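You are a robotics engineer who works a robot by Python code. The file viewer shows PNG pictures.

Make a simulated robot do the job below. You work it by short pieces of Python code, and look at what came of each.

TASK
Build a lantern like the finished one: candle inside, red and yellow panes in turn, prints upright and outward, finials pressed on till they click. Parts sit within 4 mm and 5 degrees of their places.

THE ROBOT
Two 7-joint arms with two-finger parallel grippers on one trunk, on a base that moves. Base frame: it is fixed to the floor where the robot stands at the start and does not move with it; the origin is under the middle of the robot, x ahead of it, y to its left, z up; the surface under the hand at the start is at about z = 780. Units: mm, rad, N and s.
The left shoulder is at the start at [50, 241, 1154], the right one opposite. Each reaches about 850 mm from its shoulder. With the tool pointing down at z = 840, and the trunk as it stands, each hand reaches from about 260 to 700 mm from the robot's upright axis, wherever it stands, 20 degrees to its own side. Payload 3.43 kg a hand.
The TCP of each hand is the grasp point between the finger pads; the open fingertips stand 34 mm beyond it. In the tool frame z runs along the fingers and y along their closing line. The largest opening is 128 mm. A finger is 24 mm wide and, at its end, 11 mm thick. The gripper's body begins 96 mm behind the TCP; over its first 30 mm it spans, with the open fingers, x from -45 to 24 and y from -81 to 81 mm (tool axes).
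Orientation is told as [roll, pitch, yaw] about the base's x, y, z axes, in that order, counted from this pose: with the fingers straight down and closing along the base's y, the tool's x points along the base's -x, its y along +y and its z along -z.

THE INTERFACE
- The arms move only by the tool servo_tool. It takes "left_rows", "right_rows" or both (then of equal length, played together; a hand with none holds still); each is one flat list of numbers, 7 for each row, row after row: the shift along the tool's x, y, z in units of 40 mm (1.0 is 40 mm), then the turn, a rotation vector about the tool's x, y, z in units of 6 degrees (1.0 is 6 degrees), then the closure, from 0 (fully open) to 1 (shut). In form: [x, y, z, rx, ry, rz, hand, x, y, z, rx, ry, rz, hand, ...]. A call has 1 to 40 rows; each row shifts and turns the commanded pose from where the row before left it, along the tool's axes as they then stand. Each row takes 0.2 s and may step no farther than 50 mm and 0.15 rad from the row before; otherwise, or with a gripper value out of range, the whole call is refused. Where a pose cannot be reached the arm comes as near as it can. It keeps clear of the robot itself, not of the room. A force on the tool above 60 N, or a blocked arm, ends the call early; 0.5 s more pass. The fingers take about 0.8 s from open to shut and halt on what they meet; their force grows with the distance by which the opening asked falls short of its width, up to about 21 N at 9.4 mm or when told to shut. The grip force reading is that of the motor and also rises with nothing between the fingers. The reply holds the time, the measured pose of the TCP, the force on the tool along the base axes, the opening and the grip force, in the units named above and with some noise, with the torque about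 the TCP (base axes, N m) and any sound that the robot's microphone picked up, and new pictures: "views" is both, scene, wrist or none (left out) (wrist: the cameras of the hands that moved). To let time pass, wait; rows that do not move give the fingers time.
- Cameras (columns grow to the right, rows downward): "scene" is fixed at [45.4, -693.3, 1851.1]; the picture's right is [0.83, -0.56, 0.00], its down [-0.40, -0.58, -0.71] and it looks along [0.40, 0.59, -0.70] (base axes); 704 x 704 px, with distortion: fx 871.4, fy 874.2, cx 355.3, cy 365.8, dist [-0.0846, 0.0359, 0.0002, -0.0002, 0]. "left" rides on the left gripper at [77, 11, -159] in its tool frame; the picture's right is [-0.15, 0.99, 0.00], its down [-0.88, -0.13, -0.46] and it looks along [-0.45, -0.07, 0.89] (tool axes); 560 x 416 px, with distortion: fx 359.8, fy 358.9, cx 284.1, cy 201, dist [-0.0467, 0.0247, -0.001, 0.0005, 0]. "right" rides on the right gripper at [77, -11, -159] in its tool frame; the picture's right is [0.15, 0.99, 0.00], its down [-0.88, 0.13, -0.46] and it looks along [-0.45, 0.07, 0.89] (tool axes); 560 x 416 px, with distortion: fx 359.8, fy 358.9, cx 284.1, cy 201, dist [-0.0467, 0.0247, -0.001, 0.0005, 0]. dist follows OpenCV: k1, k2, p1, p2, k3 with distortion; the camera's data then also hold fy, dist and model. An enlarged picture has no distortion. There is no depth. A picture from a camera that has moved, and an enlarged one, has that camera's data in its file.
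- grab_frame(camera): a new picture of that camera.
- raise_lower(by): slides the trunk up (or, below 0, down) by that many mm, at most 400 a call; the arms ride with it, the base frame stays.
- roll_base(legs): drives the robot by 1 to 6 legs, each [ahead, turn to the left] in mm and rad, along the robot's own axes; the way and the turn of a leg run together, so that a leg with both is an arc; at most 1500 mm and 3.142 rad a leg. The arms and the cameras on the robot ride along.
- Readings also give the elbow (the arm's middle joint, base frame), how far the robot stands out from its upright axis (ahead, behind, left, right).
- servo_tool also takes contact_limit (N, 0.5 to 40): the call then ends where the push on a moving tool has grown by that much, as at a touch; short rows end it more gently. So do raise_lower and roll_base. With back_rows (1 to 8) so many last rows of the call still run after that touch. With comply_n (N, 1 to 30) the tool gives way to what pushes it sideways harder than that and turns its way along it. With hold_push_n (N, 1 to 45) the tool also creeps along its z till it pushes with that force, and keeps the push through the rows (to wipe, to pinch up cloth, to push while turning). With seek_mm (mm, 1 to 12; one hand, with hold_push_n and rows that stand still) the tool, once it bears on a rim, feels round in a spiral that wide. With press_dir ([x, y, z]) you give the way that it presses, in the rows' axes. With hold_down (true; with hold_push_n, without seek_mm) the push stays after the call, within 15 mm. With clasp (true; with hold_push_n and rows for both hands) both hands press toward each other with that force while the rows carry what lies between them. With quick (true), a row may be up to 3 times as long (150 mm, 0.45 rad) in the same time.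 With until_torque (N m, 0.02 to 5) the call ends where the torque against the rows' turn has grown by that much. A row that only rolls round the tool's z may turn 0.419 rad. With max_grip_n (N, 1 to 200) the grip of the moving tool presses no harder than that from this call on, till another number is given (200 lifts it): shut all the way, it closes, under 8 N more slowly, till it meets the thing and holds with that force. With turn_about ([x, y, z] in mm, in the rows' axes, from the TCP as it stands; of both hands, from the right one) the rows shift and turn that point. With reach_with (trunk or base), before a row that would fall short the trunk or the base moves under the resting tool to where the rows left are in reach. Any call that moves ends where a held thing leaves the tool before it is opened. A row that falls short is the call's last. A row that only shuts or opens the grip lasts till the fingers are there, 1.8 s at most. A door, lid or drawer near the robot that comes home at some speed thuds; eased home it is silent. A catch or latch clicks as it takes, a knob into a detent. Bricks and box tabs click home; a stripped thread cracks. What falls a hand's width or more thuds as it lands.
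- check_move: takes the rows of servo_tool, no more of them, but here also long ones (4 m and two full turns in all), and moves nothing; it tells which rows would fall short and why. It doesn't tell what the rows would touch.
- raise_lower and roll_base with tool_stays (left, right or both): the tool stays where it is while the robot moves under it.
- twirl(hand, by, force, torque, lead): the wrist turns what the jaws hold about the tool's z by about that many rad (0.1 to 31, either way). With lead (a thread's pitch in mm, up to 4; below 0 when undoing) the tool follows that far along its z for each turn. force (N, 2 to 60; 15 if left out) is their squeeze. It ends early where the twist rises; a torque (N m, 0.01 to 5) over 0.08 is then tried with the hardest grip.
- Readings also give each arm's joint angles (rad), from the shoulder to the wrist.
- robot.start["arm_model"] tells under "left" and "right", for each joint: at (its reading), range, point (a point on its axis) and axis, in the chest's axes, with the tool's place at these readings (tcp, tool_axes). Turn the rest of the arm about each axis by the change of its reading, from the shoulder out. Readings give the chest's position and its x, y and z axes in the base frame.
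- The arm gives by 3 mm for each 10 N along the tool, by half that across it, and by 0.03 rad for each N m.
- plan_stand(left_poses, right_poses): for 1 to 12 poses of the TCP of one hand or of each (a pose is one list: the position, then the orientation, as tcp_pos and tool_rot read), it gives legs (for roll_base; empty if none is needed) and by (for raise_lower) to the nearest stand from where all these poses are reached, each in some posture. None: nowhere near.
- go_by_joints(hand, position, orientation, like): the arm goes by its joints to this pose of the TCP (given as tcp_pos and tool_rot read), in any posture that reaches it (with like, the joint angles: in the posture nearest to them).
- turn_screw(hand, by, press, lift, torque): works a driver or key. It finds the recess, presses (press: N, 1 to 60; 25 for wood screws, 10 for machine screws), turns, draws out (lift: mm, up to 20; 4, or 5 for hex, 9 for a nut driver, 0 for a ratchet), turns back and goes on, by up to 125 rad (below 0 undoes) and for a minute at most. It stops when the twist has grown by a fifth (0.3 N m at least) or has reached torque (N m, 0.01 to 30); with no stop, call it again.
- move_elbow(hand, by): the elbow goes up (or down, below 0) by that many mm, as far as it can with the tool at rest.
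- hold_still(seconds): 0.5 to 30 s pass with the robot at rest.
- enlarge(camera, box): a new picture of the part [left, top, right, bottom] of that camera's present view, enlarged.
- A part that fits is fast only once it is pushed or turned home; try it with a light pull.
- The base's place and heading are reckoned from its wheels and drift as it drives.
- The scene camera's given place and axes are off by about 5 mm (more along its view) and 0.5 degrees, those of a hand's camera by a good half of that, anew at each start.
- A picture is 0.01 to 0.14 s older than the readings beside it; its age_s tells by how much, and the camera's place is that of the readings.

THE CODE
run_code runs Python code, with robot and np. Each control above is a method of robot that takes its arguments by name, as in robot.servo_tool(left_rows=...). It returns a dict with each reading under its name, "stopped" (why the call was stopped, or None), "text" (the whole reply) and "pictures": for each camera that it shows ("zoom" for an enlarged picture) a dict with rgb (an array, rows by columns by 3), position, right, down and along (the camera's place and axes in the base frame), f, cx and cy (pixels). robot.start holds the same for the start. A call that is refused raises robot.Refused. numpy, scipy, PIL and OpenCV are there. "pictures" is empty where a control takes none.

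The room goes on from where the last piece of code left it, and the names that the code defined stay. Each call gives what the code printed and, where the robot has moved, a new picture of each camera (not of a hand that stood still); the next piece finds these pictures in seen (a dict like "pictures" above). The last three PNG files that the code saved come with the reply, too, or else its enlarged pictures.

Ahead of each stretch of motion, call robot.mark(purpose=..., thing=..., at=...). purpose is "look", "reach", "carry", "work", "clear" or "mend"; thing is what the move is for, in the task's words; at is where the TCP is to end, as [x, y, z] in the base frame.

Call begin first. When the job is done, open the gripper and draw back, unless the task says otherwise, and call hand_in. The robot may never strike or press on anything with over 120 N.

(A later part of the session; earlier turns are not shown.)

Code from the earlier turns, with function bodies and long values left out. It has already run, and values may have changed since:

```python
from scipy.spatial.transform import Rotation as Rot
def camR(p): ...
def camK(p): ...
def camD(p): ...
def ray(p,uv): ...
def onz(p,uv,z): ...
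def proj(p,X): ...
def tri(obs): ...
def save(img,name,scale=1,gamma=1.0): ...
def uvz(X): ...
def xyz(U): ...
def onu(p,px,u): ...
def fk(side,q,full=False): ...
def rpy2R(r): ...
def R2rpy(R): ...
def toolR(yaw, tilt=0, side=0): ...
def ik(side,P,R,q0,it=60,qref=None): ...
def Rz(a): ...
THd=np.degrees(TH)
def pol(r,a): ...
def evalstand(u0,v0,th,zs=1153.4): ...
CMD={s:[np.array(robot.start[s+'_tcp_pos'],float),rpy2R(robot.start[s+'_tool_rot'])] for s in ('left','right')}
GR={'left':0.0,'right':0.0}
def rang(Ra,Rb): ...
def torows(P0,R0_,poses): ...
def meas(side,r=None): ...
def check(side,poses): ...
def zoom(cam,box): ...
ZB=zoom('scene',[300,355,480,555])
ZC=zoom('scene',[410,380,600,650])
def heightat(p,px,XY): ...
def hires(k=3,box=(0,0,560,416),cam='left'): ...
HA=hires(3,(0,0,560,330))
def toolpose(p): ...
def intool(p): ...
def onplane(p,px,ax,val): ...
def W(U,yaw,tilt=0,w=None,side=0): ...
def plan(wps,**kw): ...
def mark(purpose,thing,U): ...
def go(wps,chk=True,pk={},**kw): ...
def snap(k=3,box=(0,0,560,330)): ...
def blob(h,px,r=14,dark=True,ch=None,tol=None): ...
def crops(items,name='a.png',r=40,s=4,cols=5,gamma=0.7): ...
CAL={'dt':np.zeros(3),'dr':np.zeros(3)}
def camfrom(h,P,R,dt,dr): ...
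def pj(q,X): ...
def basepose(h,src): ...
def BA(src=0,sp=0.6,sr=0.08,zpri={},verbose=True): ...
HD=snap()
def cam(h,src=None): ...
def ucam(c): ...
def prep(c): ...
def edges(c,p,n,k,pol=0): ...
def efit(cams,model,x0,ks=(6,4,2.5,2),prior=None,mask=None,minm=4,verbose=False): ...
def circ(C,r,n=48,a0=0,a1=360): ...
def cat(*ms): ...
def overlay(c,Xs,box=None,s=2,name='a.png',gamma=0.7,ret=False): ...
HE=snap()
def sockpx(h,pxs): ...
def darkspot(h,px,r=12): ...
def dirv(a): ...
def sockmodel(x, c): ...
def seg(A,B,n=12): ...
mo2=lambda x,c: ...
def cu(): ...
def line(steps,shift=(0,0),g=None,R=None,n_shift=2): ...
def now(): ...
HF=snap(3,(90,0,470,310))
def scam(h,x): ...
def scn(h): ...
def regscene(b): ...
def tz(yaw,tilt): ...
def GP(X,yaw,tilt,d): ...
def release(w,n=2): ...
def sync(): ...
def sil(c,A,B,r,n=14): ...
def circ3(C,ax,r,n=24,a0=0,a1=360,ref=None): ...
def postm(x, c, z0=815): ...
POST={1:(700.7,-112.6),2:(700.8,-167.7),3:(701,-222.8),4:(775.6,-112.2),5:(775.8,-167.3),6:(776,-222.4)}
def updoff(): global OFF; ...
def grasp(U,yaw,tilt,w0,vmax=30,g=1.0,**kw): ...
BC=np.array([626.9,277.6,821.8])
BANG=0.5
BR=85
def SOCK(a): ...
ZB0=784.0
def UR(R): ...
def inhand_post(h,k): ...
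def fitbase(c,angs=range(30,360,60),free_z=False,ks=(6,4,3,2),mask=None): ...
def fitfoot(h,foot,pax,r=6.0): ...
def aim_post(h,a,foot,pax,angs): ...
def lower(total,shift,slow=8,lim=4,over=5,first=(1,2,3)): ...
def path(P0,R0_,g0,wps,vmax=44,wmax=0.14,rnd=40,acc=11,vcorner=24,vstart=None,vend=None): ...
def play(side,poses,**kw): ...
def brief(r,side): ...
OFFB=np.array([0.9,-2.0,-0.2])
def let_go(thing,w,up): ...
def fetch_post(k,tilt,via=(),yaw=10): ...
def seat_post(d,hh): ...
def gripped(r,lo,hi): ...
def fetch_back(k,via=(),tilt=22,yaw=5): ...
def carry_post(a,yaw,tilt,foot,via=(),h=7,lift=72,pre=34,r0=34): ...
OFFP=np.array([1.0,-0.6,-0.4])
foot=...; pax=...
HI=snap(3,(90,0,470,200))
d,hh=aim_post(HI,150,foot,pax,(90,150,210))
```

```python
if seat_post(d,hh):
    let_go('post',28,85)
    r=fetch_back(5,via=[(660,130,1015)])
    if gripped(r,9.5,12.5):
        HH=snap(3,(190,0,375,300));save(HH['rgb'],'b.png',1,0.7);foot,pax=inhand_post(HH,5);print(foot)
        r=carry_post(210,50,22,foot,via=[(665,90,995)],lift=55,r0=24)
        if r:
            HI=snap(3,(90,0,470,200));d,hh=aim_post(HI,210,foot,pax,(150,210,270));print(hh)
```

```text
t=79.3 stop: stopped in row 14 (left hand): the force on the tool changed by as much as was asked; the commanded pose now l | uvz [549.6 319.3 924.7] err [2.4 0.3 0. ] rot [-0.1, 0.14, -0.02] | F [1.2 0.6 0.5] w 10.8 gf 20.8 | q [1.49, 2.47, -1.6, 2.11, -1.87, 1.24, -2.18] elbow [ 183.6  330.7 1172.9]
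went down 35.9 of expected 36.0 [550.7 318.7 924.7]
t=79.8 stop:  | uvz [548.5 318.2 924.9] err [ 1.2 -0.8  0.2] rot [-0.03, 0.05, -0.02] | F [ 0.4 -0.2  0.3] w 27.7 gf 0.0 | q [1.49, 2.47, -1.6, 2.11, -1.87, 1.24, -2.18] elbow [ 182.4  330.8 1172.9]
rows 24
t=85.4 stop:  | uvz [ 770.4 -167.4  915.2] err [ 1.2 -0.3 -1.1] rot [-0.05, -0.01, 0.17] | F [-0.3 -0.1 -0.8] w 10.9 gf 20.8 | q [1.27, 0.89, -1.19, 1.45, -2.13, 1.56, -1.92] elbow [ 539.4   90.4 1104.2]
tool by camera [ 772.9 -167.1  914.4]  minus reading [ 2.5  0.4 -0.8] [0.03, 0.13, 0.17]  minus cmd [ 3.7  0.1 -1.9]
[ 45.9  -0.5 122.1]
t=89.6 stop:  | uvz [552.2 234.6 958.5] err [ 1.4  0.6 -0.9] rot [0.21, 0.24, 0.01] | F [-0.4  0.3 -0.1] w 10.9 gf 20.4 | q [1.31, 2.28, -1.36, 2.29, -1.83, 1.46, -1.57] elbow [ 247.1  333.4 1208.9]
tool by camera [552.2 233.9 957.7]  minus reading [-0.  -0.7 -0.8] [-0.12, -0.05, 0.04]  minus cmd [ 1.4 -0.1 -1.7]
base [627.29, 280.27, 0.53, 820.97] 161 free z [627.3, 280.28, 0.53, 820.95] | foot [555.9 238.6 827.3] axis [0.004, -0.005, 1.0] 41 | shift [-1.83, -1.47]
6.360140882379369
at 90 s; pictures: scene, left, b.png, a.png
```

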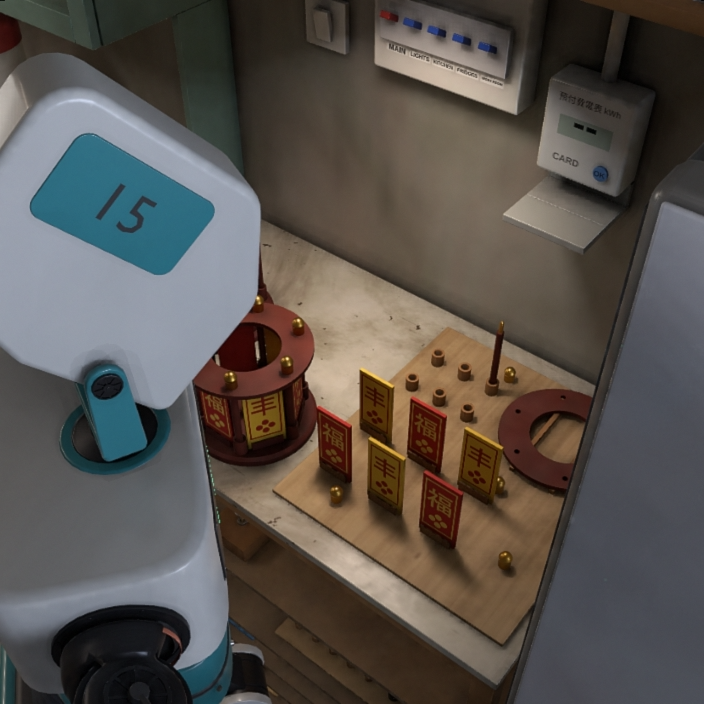

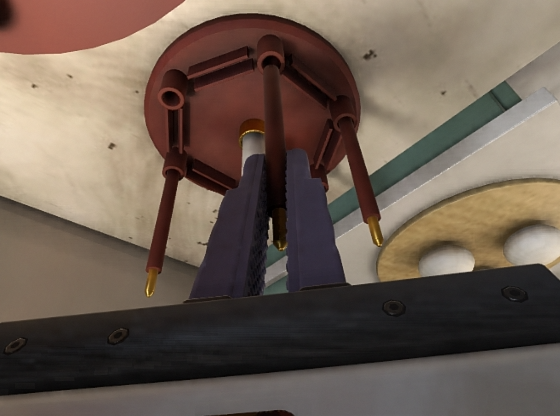

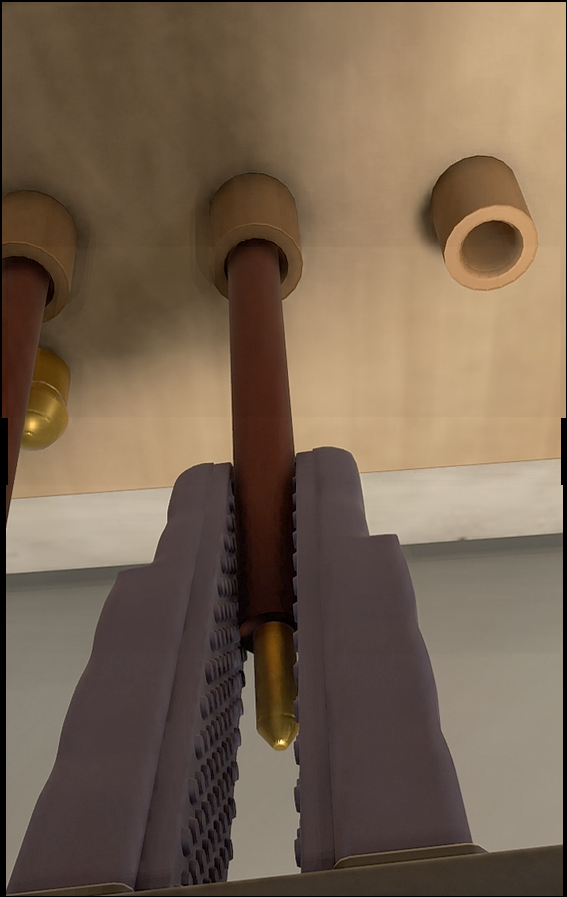

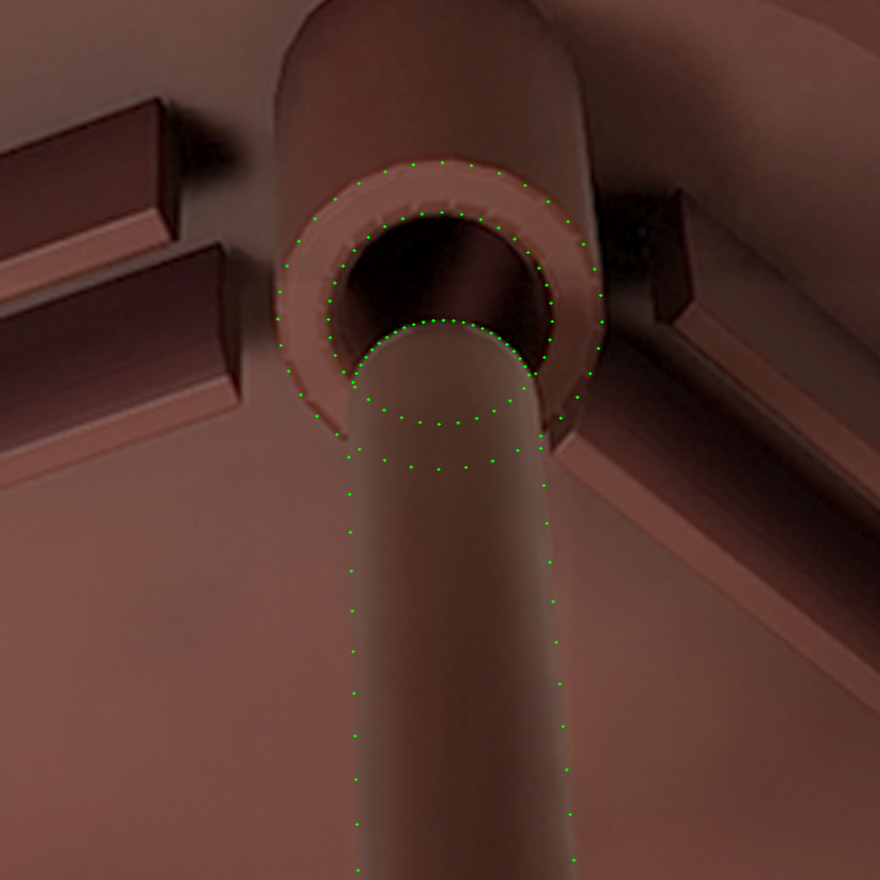

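```python
def avgpose(h,off):
    P,R=toolpose(h);U=(uvz(P)+uvz(h['meas'][0])+2*(uvz(h['cmd'][0])+off))/4
    return U,UR(Rot.from_matrix(np.array([R,h['meas'][1]])).mean().as_matrix())
def inhand_post(h,k):
    P,R=avgpose(h,OFFP);return R.T@(np.array([*POST[k],ZB0])-P),R.T@np.array([0,0,1.])
OFFP=np.array([1.4,-0.3,-0.6])
if seat_post(np.array([-2.1,-1.8]),5.5):
    let_go('post',28,85)
    r=fetch_back(6,via=[(660,90,1015)])
    if gripped(r,9.5,12.5):
        HH=snap(3,(190,0,375,300));save(HH['rgb'],'b.png',1,0.7);foot,pax=inhand_post(HH,6);print(foot)
        HR=snap(3,(0,0,560,240))
        r=carry_post(270,35,22,foot,via=[(700,-60,985)],lift=52,r0=22)
        if r:
            HI=snap(3,(90,0,470,200));d,hh=aim_post(HI,270,foot,pax,(210,270,330));print(hh)
```

```text
t=92.6 stop: stopped in row 13 (left hand): the force on the tool changed by as much as was asked; the commanded pose now l | uvz [550.5 232.7 923.4] err [1.8 0.5 0. ] rot [-0.14, 0.19, -0.04] | F [1.2 0.5 0.8] w 10.9 gf 21.5 | q [1.3, 2.27, -1.48, 2.3, -1.91, 1.37, -1.52] elbow [ 251.4  333.4 1204.3]
went down 34.1 of expected 34.8 [550.6 233.5 923.6]
t=93.2 stop:  | uvz [549.7 232.3 922.9] err [ 1.1  0.1 -0.5] rot [-0.05, 0.11, -0.1] | F [ 0.3 -0.4 -0.1] w 27.9 gf 0.0 | q [1.3, 2.27, -1.48, 2.3, -1.91, 1.37, -1.51] elbow [ 252.2  333.8 1203.7]
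rows 23
t=98.5 stop:  | uvz [ 771.1 -222.1  915.3] err [ 2.1  0.5 -1.2] rot [0.05, 0.06, -0.08] | F [0.  0.1 0.2] w 10.7 gf 21.6 | q [1.29, 0.72, -1.15, 1.31, -2.2, 1.6, -1.92] elbow [ 547.8   36.  1090.5]
tool by camera [ 771.9 -223.   915.1]  minus reading [ 0.8 -0.8 -0.2] [0.05, 0.02, 0.01]  minus cmd [ 2.9 -0.4 -1.4]
[ 44.5  -0.3 123.9]
tool by camera [ 771.9 -223.   915.1]  minus reading [ 0.8 -0.8 -0.2] [0.05, 0.02, 0.01]  minus cmd [ 2.9 -0.4 -1.4]
t=102.7 stop:  | uvz [624.1 192.  959.3] err [ 1.6  0.4 -1.2] rot [0.14, 0.17, 0.24] | F [ 0.   0.8 -0.3] w 10.7 gf 20.8 | q [1.18, 2.08, -1.23, 2.13, -1.79, 1.39, -1.75] elbow [ 318.1  321.7 1205.8]
tool by camera [624.8 191.9 959.5]  minus reading [ 0.7 -0.1  0.2] [-0.14, 0.06, 0.01]  minus cmd [ 2.3  0.2 -1. ]
base [626.68, 277.14, 0.46, 821.8] 30 free z [626.93, 277.27, 0.43, 821.36] | foot [630.  195.3 828. ] axis [-0.001, 0.006, 1.0] 47 | shift [-2.68, -3.19]
6.163142918394101
at 103 s; pictures: scene, left, b.png, a.png
```

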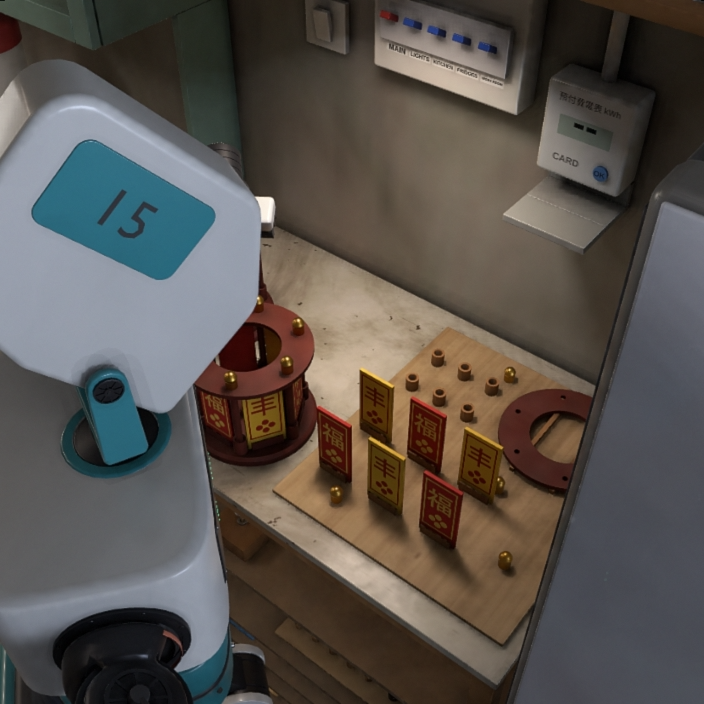

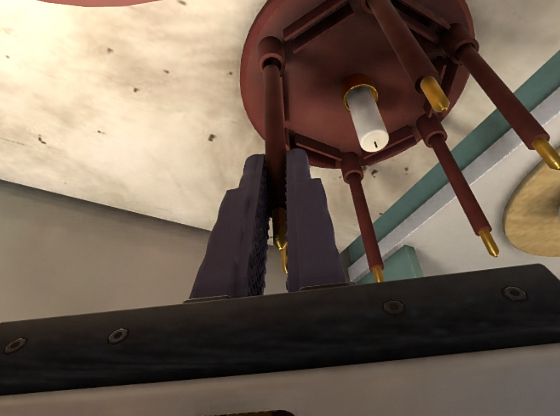

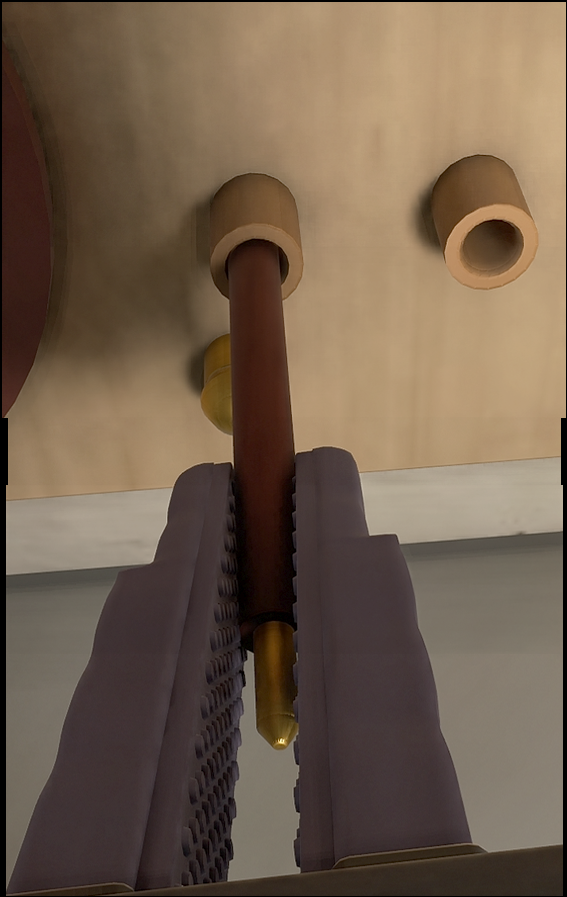

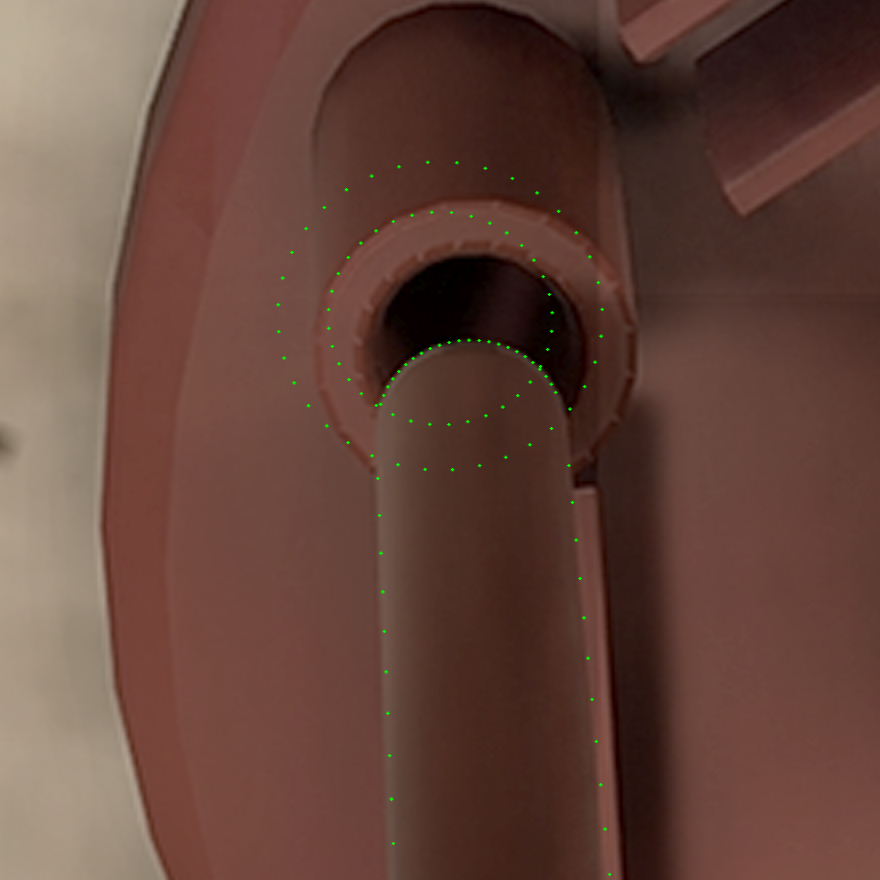

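```python
def fitbase(c,angs=range(30,360,60),free_z=False,ks=(5,3,2,2),mask=None):
    def mo(x,c): return cat(*[circ(np.array([x[0],x[1],x[3]])+BR*dirv(a+x[2]),r,36) for a in angs for r in (10.35,7.15)])
    best=None
    for du in (0,-1.6,1.6):
        for dv in (0,-1.6,1.6):
            x,n=efit([c],mo,[BC[0]+du,BC[1]+dv,BANG,BC[2]],ks=ks,prior=lambda x:[(x[2]-BANG)*5,(x[3]-BC[2])*(0.3 if free_z else 3)],mask=mask)
            if best is None or n>best[1]: best=(x,n)
    x,n=best;return x,n,mo(x,c)[0]
BC_old=BC.copy();BC=np.array([627.3,279.4,821.3]);OFFB=OFFB+BC-BC_old
d,hh=aim_post(HI,270,foot,pax,(210,270,330));print(hh)
```

```text
base [627.95, 280.45, 0.62, 821.35] 65 free z [627.89, 280.41, 0.63, 821.47] | foot [630.  195.3 828. ] axis [-0.001, 0.006, 1.0] 47 | shift [-1.18, 0.12]
6.6163739206423315
at 103 s; pictures: a.png
```

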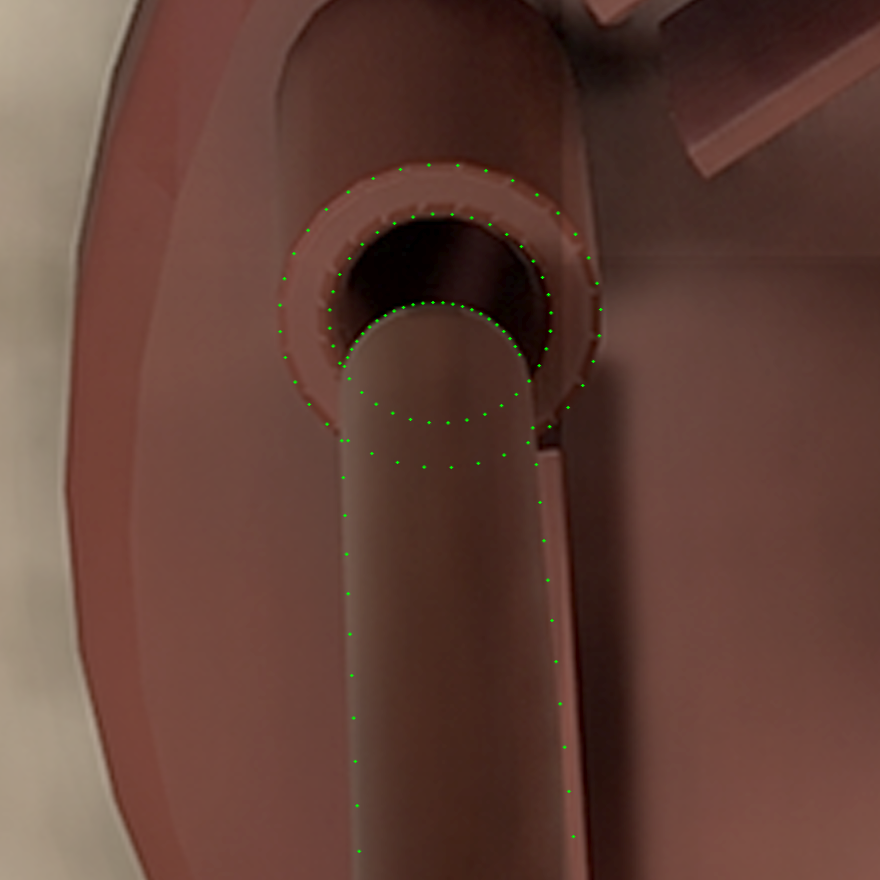

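```python
ok=seat_post(d,hh);print(ok)
# slots: rail tops in the early views of the empty base
def rails(x,c,angs=(180,240,300,120)):
    B,an=c['B'];ms=[]
    for a in angs:
        n_,t_=dirv(a+an),dirv(a+an+90);O=np.array([B[0],B[1],B[2]+x[0]])
        for r_ in x[1:5]: ms.append(seg(O+r_*n_-23*t_,O+r_*n_+23*t_,8))
        for r_ in ((x[1]+x[2])/2,(x[3]+x[4])/2):
            for s_ in (-1,1): ms.append(seg(O+(r_-1)*n_+s_*x[5]*t_,O+(r_+1)*n_+s_*x[5]*t_,2))
    return cat(*ms)
cc=[]
for h in (HD,HE,HF):
    c=ucam(cam(h));BC_=BC.copy();BC=np.array([626.9,277.6,821.8]);xb,n,_=fitbase(c,free_z=True);BC=BC_;c['B']=(xb[[0,1,3]],xb[2]);cc.append(c);print(np.round(xb,2).tolist(),n)
best=max([efit(cc,rails,[z,65.2+e,68+e,76.3+e,79.1+e,25],ks=(4,3,2,2)) for z in (-12,-14,-16) for e in (0,0.7)],key=lambda t:t[1]);print(np.round(best[0],2).tolist(),best[1]);RAIL=best[0]
overlay(cc[1],[rails(RAIL,cc[1])[0]],s=1.8)
# panes
def panem(x,c,zlo=803):  # u,v (middle at z 850), yaw, lean, top z, half width, half thickness
    n_=dirv(x[2]);t_=dirv(x[2]+90);up=np.array([0,0,1.])+n_*x[3];C=np.array([x[0],x[1],850.]);at=lambda a,b,z:C+n_*a*x[6]+t_*b*x[5]+up*(z-850)
    o=c['position']-C;sa=np.sign(o@n_);sb=np.sign(o@t_)
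    ms=[seg(at(a,-1,x[4]),at(a,1,x[4]),10) for a in (-1,1)]+[seg(at(-1,b,x[4]),at(1,b,x[4]),3) for b in (-1,1)]
    ms+=[seg(at(a,b,zlo),at(a,b,x[4]),12) for a,b in ((sa,1),(sa,-1),(-sa,sb))]
    return cat(*ms)
cZB=scn(ZB);cZC=scn(ZC);cHA=ucam(cam(HA))
x,n=efit([cZB,cHA],panem,[479.6,-224.8,0,0,913,30,3],ks=(8,5,3,2),verbose=True);print(np.round(x,3).tolist());PX=x
PANE={};Ys=[]
for k,(u,v) in {'FL':(479.6,-130),'FM':(479.6,-225),'FR':(480.4,-320),'BL':(579.6,-129),'BM':(580,-224),'BR':(580.4,-319)}.items():
    c=cZC if k=='BR' else cZB
    y,n=efit([c],lambda y,c:panem([y[0],y[1],y[2],y[3],*PX[4:]],c),[u,v,0.4,0],ks=(7,4,3,2),prior=lambda y:[y[3]*300]);PANE[k]=y;print(k,np.round(y,3).tolist(),n);Ys.append(panem([*y,*PX[4:]],c)[0])
overlay(cZB,Ys,s=1.6,name='b.png',box=(60,20,704,704))
```

```text
t=105.9 stop: stopped in row 14 (left hand): the force on the tool changed by as much as was asked; the commanded pose now l | uvz [622.9 192.4 923.7] err [1.5 0.6 0. ] rot [-0.1, -0.14, 0.15] | F [1.5 1.7 1. ] w 10.7 gf 20.6 | q [1.14, 2.07, -1.33, 2.14, -1.87, 1.27, -1.69] elbow [ 321.9  320.7 1208.8]
went down 36.2 of expected 35.9 [624.6 190.4 923.3]
True
[626.92, 277.47, 0.49, 821.16] 380
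[627.08, 277.27, 0.48, 821.82] 359
[627.07, 278.26, 0.5, 820.86] 368
[-12.4, 66.28, 68.6, 76.34, 78.67, 25.89] 387
   n 124 inl 102 med 0.36
[480.183, -225.154, 0.337, 0.003, 912.555, 30.867, 2.588]
FL [479.806, -129.859, 0.234, 0.006] 59
FM [480.591, -224.921, 0.337, 0.008] 61
FR [481.394, -320.019, 0.364, 0.007] 61
BL [579.254, -129.365, 0.234, 0.009] 60
BM [580.061, -224.373, 0.129, 0.008] 58
BR [581.122, -319.217, 0.49, 0.004] 58
at 106 s; pictures: scene, left, a.png, b.png
```

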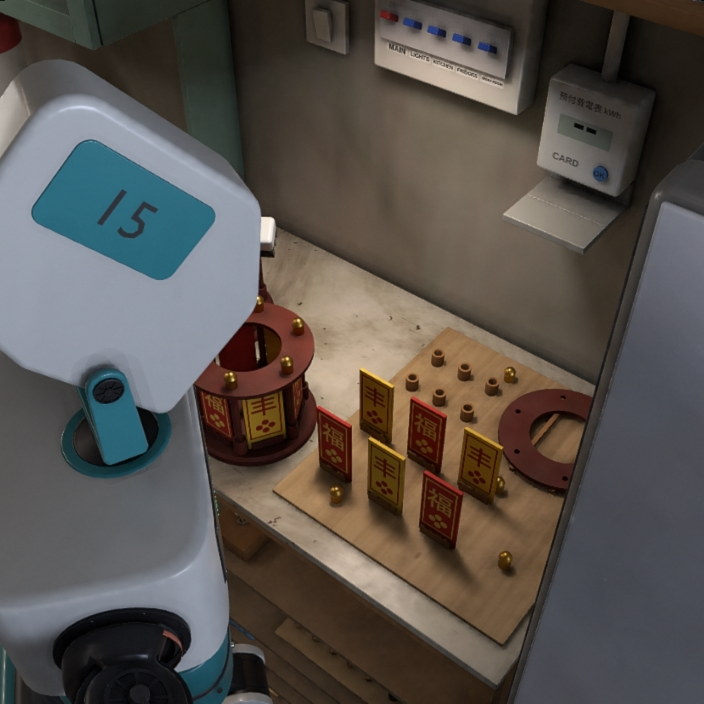

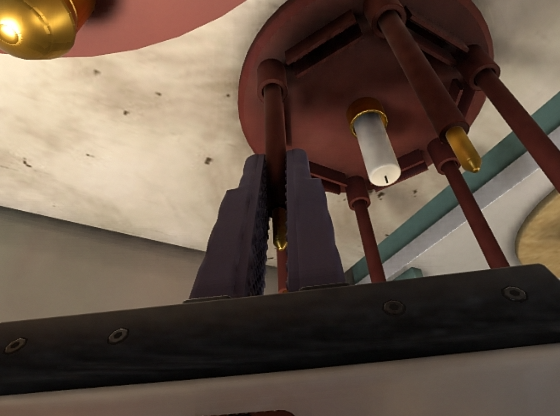

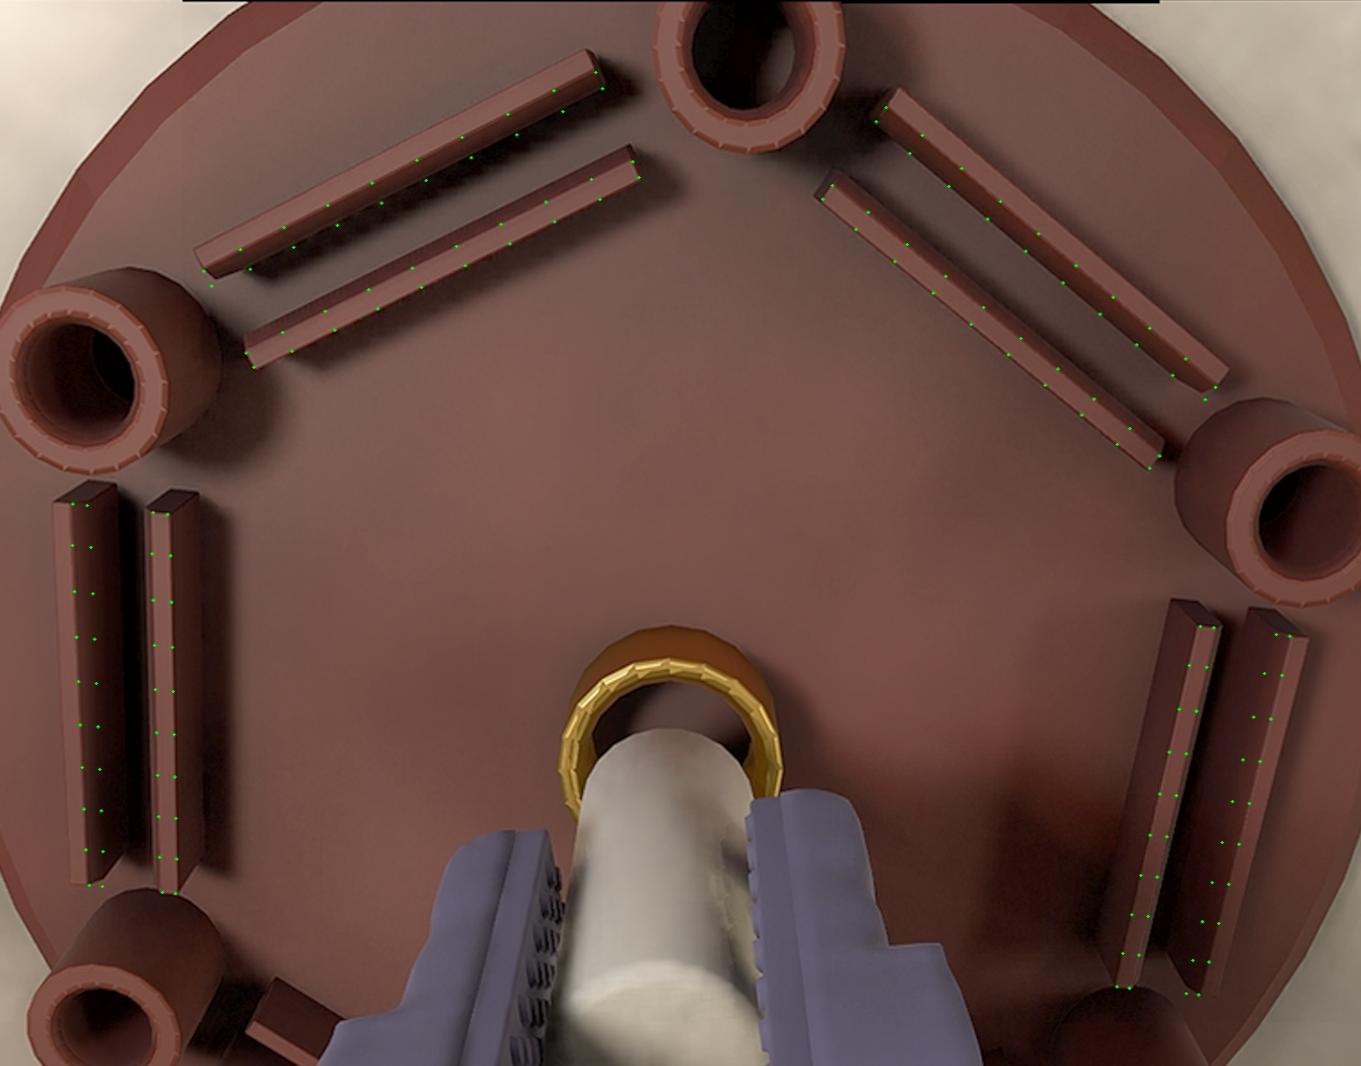

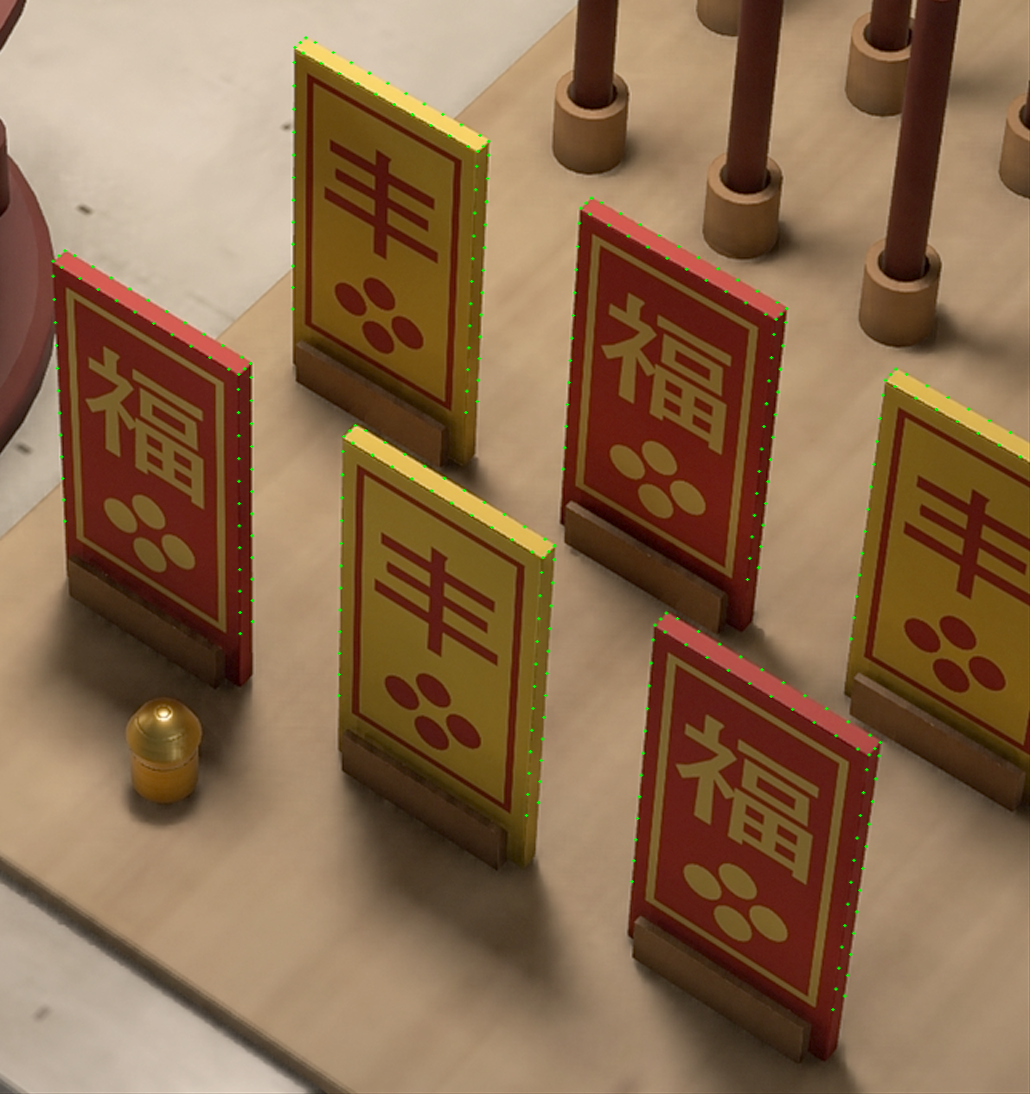

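```python
PW,PT,PH=30.9,2.55,128.5
def fetch_pane(k,via=(),up=85):
    y=PANE[k];G=np.array([y[0],y[1],905.])-OFFP;U=cu();mark('reach','pane',G);y0=YAW[0]
    pts=[U]+[np.array(v,float) for v in via]+[G];cs_=np.r_[0,np.cumsum([np.linalg.norm((pts[i+1]-pts[i])[:2]) for i in range(len(pts)-1)])]
    wps=[(xyz(U+[0,0,up]),CMD['left'][1],GR['left'])]+[W(v,y0+(90.3-y0)*cs_[i+1]/cs_[-1],0,28) for i,v in enumerate(via)]+[W(G+[0,0,80],90.3,0,28),W(G,90.3,0,22)]
    pp=plan(wps,rnd=[28]+[70]*len(via)+[30]);pp+=[(pp[-1][0],pp[-1][1],1.0)]
    t=check('left',pp)
    if 'every row is in reach' not in t: print('NOT MOVED',t);return None
    print('rows',len(pp));YAW[0]=90.3;return play('left',pp)
YAW=[35]
let_go('post',28,85)
r=fetch_pane('BL',via=[(630,30,1015)])
HH=snap(3,(90,0,470,310));save(HH['rgb'],'a.png',1.2,0.7)
```

```text
t=106.6 stop:  | uvz [623.5 190.7 923.3] err [ 2.2 -1.  -0.4] rot [-0.14, 0.11, 0.07] | F [ 0.5  0.2 -0.9] w 27.9 gf 0.1 | q [1.14, 2.07, -1.33, 2.14, -1.86, 1.28, -1.69] elbow [ 321.9  320.7 1208.8]
rows 20
t=111.6 stop:  | uvz [ 578.4 -129.1  905.8] err [ 0.5 -0.   0.2] rot [0.11, 0.34, 0.32] | F [-1.7  0.8 -1.1] w 5.4 gf 20.8 | q [1.16, 1.13, -1.1, 1.97, -1.69, 1.73, -0.13] elbow [ 518.2  162.  1097.5]
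tool by camera [ 578.7 -129.5  905.4]  minus reading [ 0.3 -0.4 -0.4] [0.02, 0.02, 0.02]  minus cmd [ 0.9 -0.4 -0.2]
at 112 s; pictures: scene, left, a.png
```

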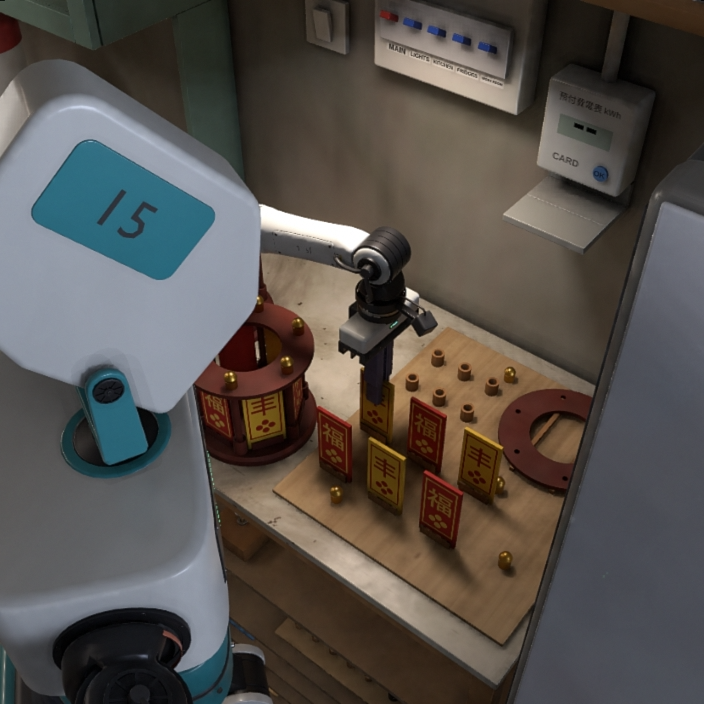

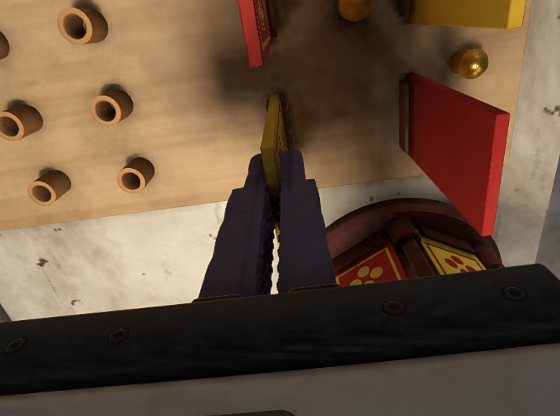

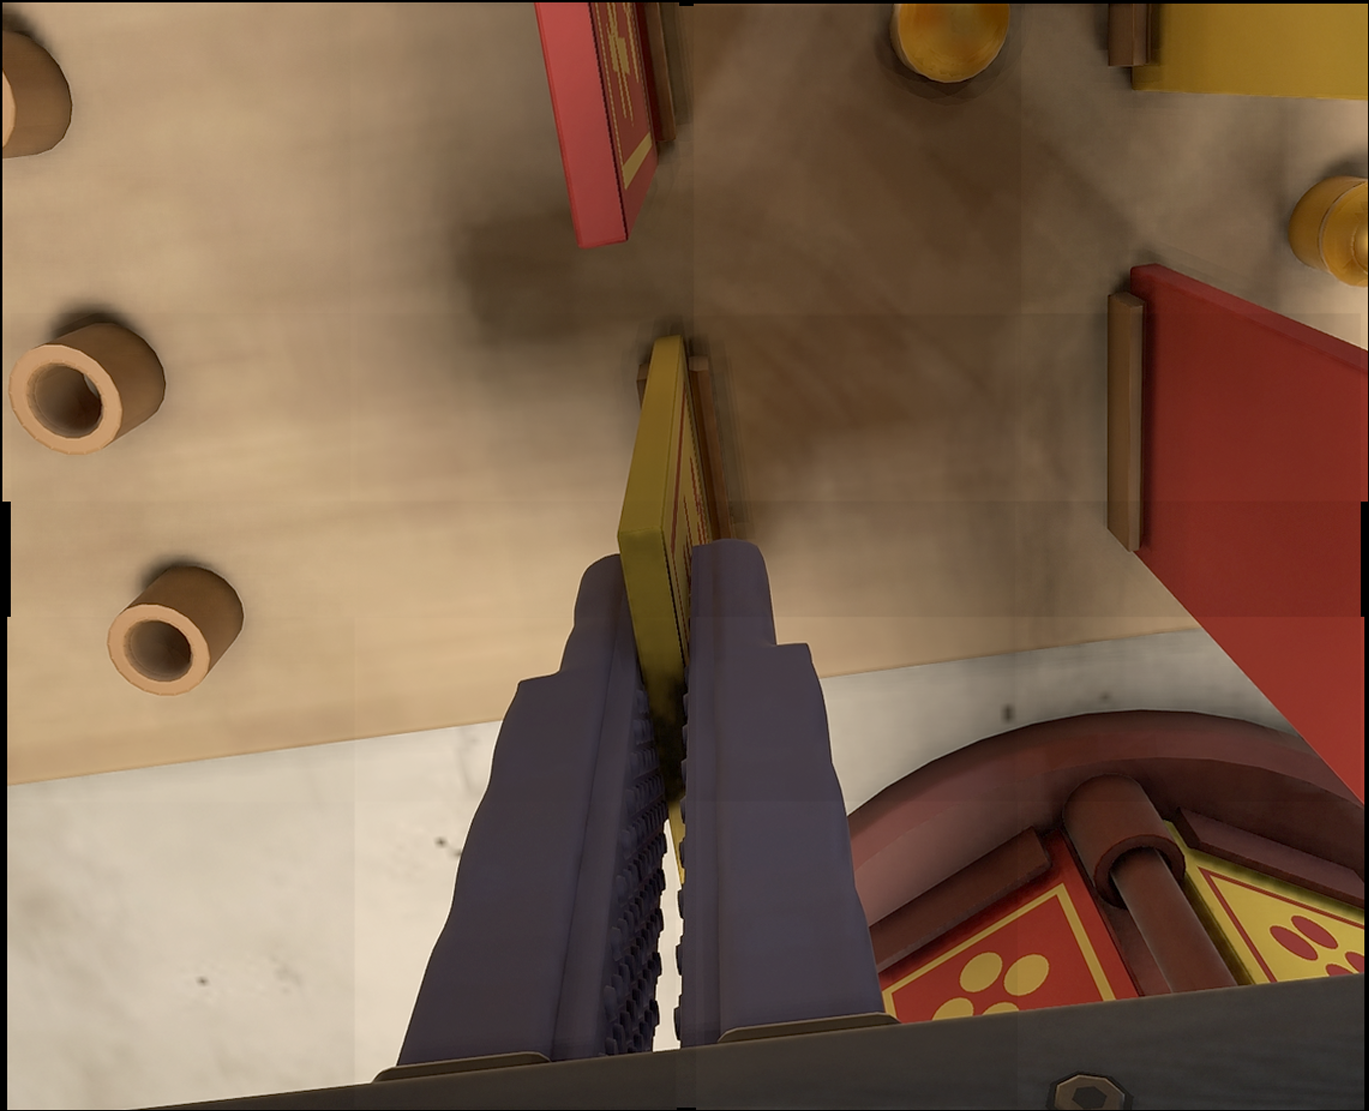

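```python
def tcam(h): return camfrom(h,np.zeros(3),np.eye(3),CAL['dt'],CAL['dr'])
def paneT(x):  # bottom middle (x,y,z) in the tool frame and a small turn (deg)
    return np.array(x[:3]),Rot.from_rotvec(np.radians(x[3:6])).as_matrix()
def pane_in_hand_model(x,c,bottom=True):
    B,Q=paneT(x);pt=x[6];at=lambda a,b,hh:B+Q@np.array([a,b*pt,-hh])
    ms=[seg(at(PW,b,0),at(PW,b,PH),20) for b in (-1,1)]+[seg(at(PW,-0.8,PH),at(PW,0.8,PH),6)]+[seg(at(PW,b,PH),at(14,b,PH),8) for b in (-1,1)]
    if bottom: ms.append(seg(at(PW,-0.7,0),at(PW,0.7,0),8))
    return cat(*ms)
def fitpane(h,zb,x0=None,bottom=True,name='b.png',free=False):
    c=tcam(h);best=None
    for dx in ((0,-1.5,1.5) if x0 is None else (0,)):
        for dy in ((0,-1,1) if x0 is None else (0,)):
            xi=np.array([dx,dy,zb,0,0,0,PT]) if x0 is None else np.array(x0)
            x,n=efit([c],lambda x,c:pane_in_hand_model(x,c,bottom),xi,ks=(6,4,2,2),minm=2.5,prior=lambda x:[(x[2]-zb)*3,x[5]*1.0,(x[6]-PT)*(0.1 if free else 10)])
            if best is None or n>best[1]: best=(x,n)
    x,n=best;X=pane_in_hand_model(x,c,bottom)[0];overlay(c,[X],s=3,name=name);print('pane in hand',np.round(x,2).tolist(),n,'of',len(X));return x
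Pg,Rg=avgpose(HH,OFFP);print(Pg,'tool z of the board',(Rg.T@(np.array([*PANE['BL'][:2],ZB0])-Pg)), 'world up in tool',np.round(np.degrees(Rg.T@[0,0,1.]),2)[:2].tolist())
xp=fitpane(HH,Pg[2]-ZB0,free=True)
```

```text
[ 578.9 -129.3  905.3] tool z of the board [  0.3  -1.1 121.3] world up in tool [-0.12, 0.35]
pane in hand [-2.51, 0.0, 121.3, -0.21, 0.08, -0.03, 2.74] 66 of 70
at 112 s; pictures: b.png
```

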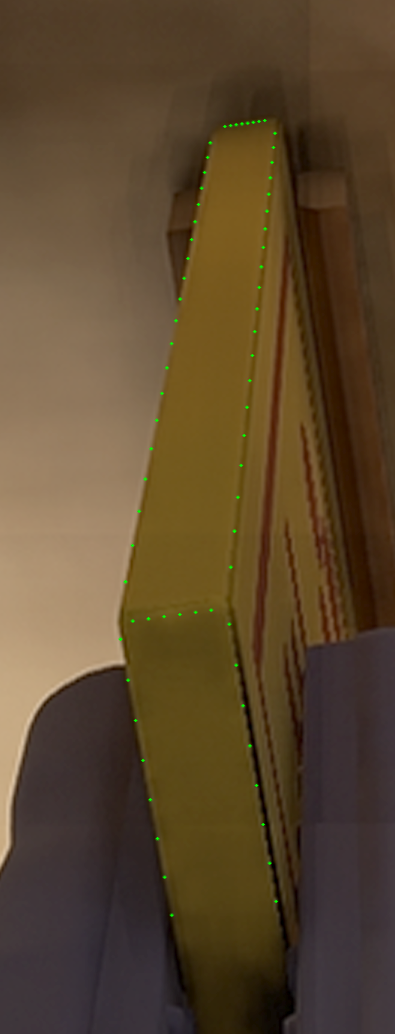

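```python
ch=ucam(cam(HH));Xs=[]
for k,px in {1:(160,643),2:(65,397)}.items():
    C=onz(ch,np.array(px)/1.2,808);mo=lambda x,c:cat(circ([x[0],x[1],808],x[2]),circ([x[0],x[1],808],x[3]))
    x,n=efit([ch],mo,[C[0],C[1],10.5,7.5],ks=(5,3,2));print('holder',k,np.round(x,2).tolist(),n,POST[k]);Xs.append(mo(x,0)[0])
y,n=max([efit([ch],lambda y,c:panem([y[0],y[1],y[2],y[3],912.5,y[4],2.7],c,786),[PANE['FL'][0]+du,PANE['FL'][1]+dv,0.3,0,30.9],ks=(8,5,3,2),prior=lambda y:[y[3]*100,y[2]*2]) for du in (-1,1) for dv in (0,2,4)],key=lambda t:t[1]);print('FL',np.round(y,2).tolist(),n,PANE['FL'])
Xs.append(panem([*y[:4],912.5,y[4],2.7],ch,786)[0])
print('BM top corner',onz(ch,np.array([(578,247),(626,240)])/1.2,912.5),'expected v',PANE['BM'][1]+PW)
print('BL top corner',onz(ch,np.array([(618,535),(662,530)])/1.2,912.5),'expected v',PANE['BL'][1]-PW)
overlay(ch,Xs,s=1.2,box=(0,0,1140,900))
```

```text
holder 1 [697.94, -110.49, 11.0, 7.46] 91 (700.7, -112.6)
holder 2 [698.4, -165.74, 10.99, 7.47] 92 (700.8, -167.7)
FL [468.41, -120.1, 0.0, -0.0, 33.95] 24 [ 479.8 -129.9    0.2    0. ]
BM top corner [[ 581.  -191.7  912.5]
 [ 575.6 -191.7  912.5]] expected v -193.47335658537784
BL top corner [[ 582.1 -157.8  912.5]
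 [ 576.6 -157.7  912.5]] expected v -160.26501920272648
at 112 s; pictures: a.png
```

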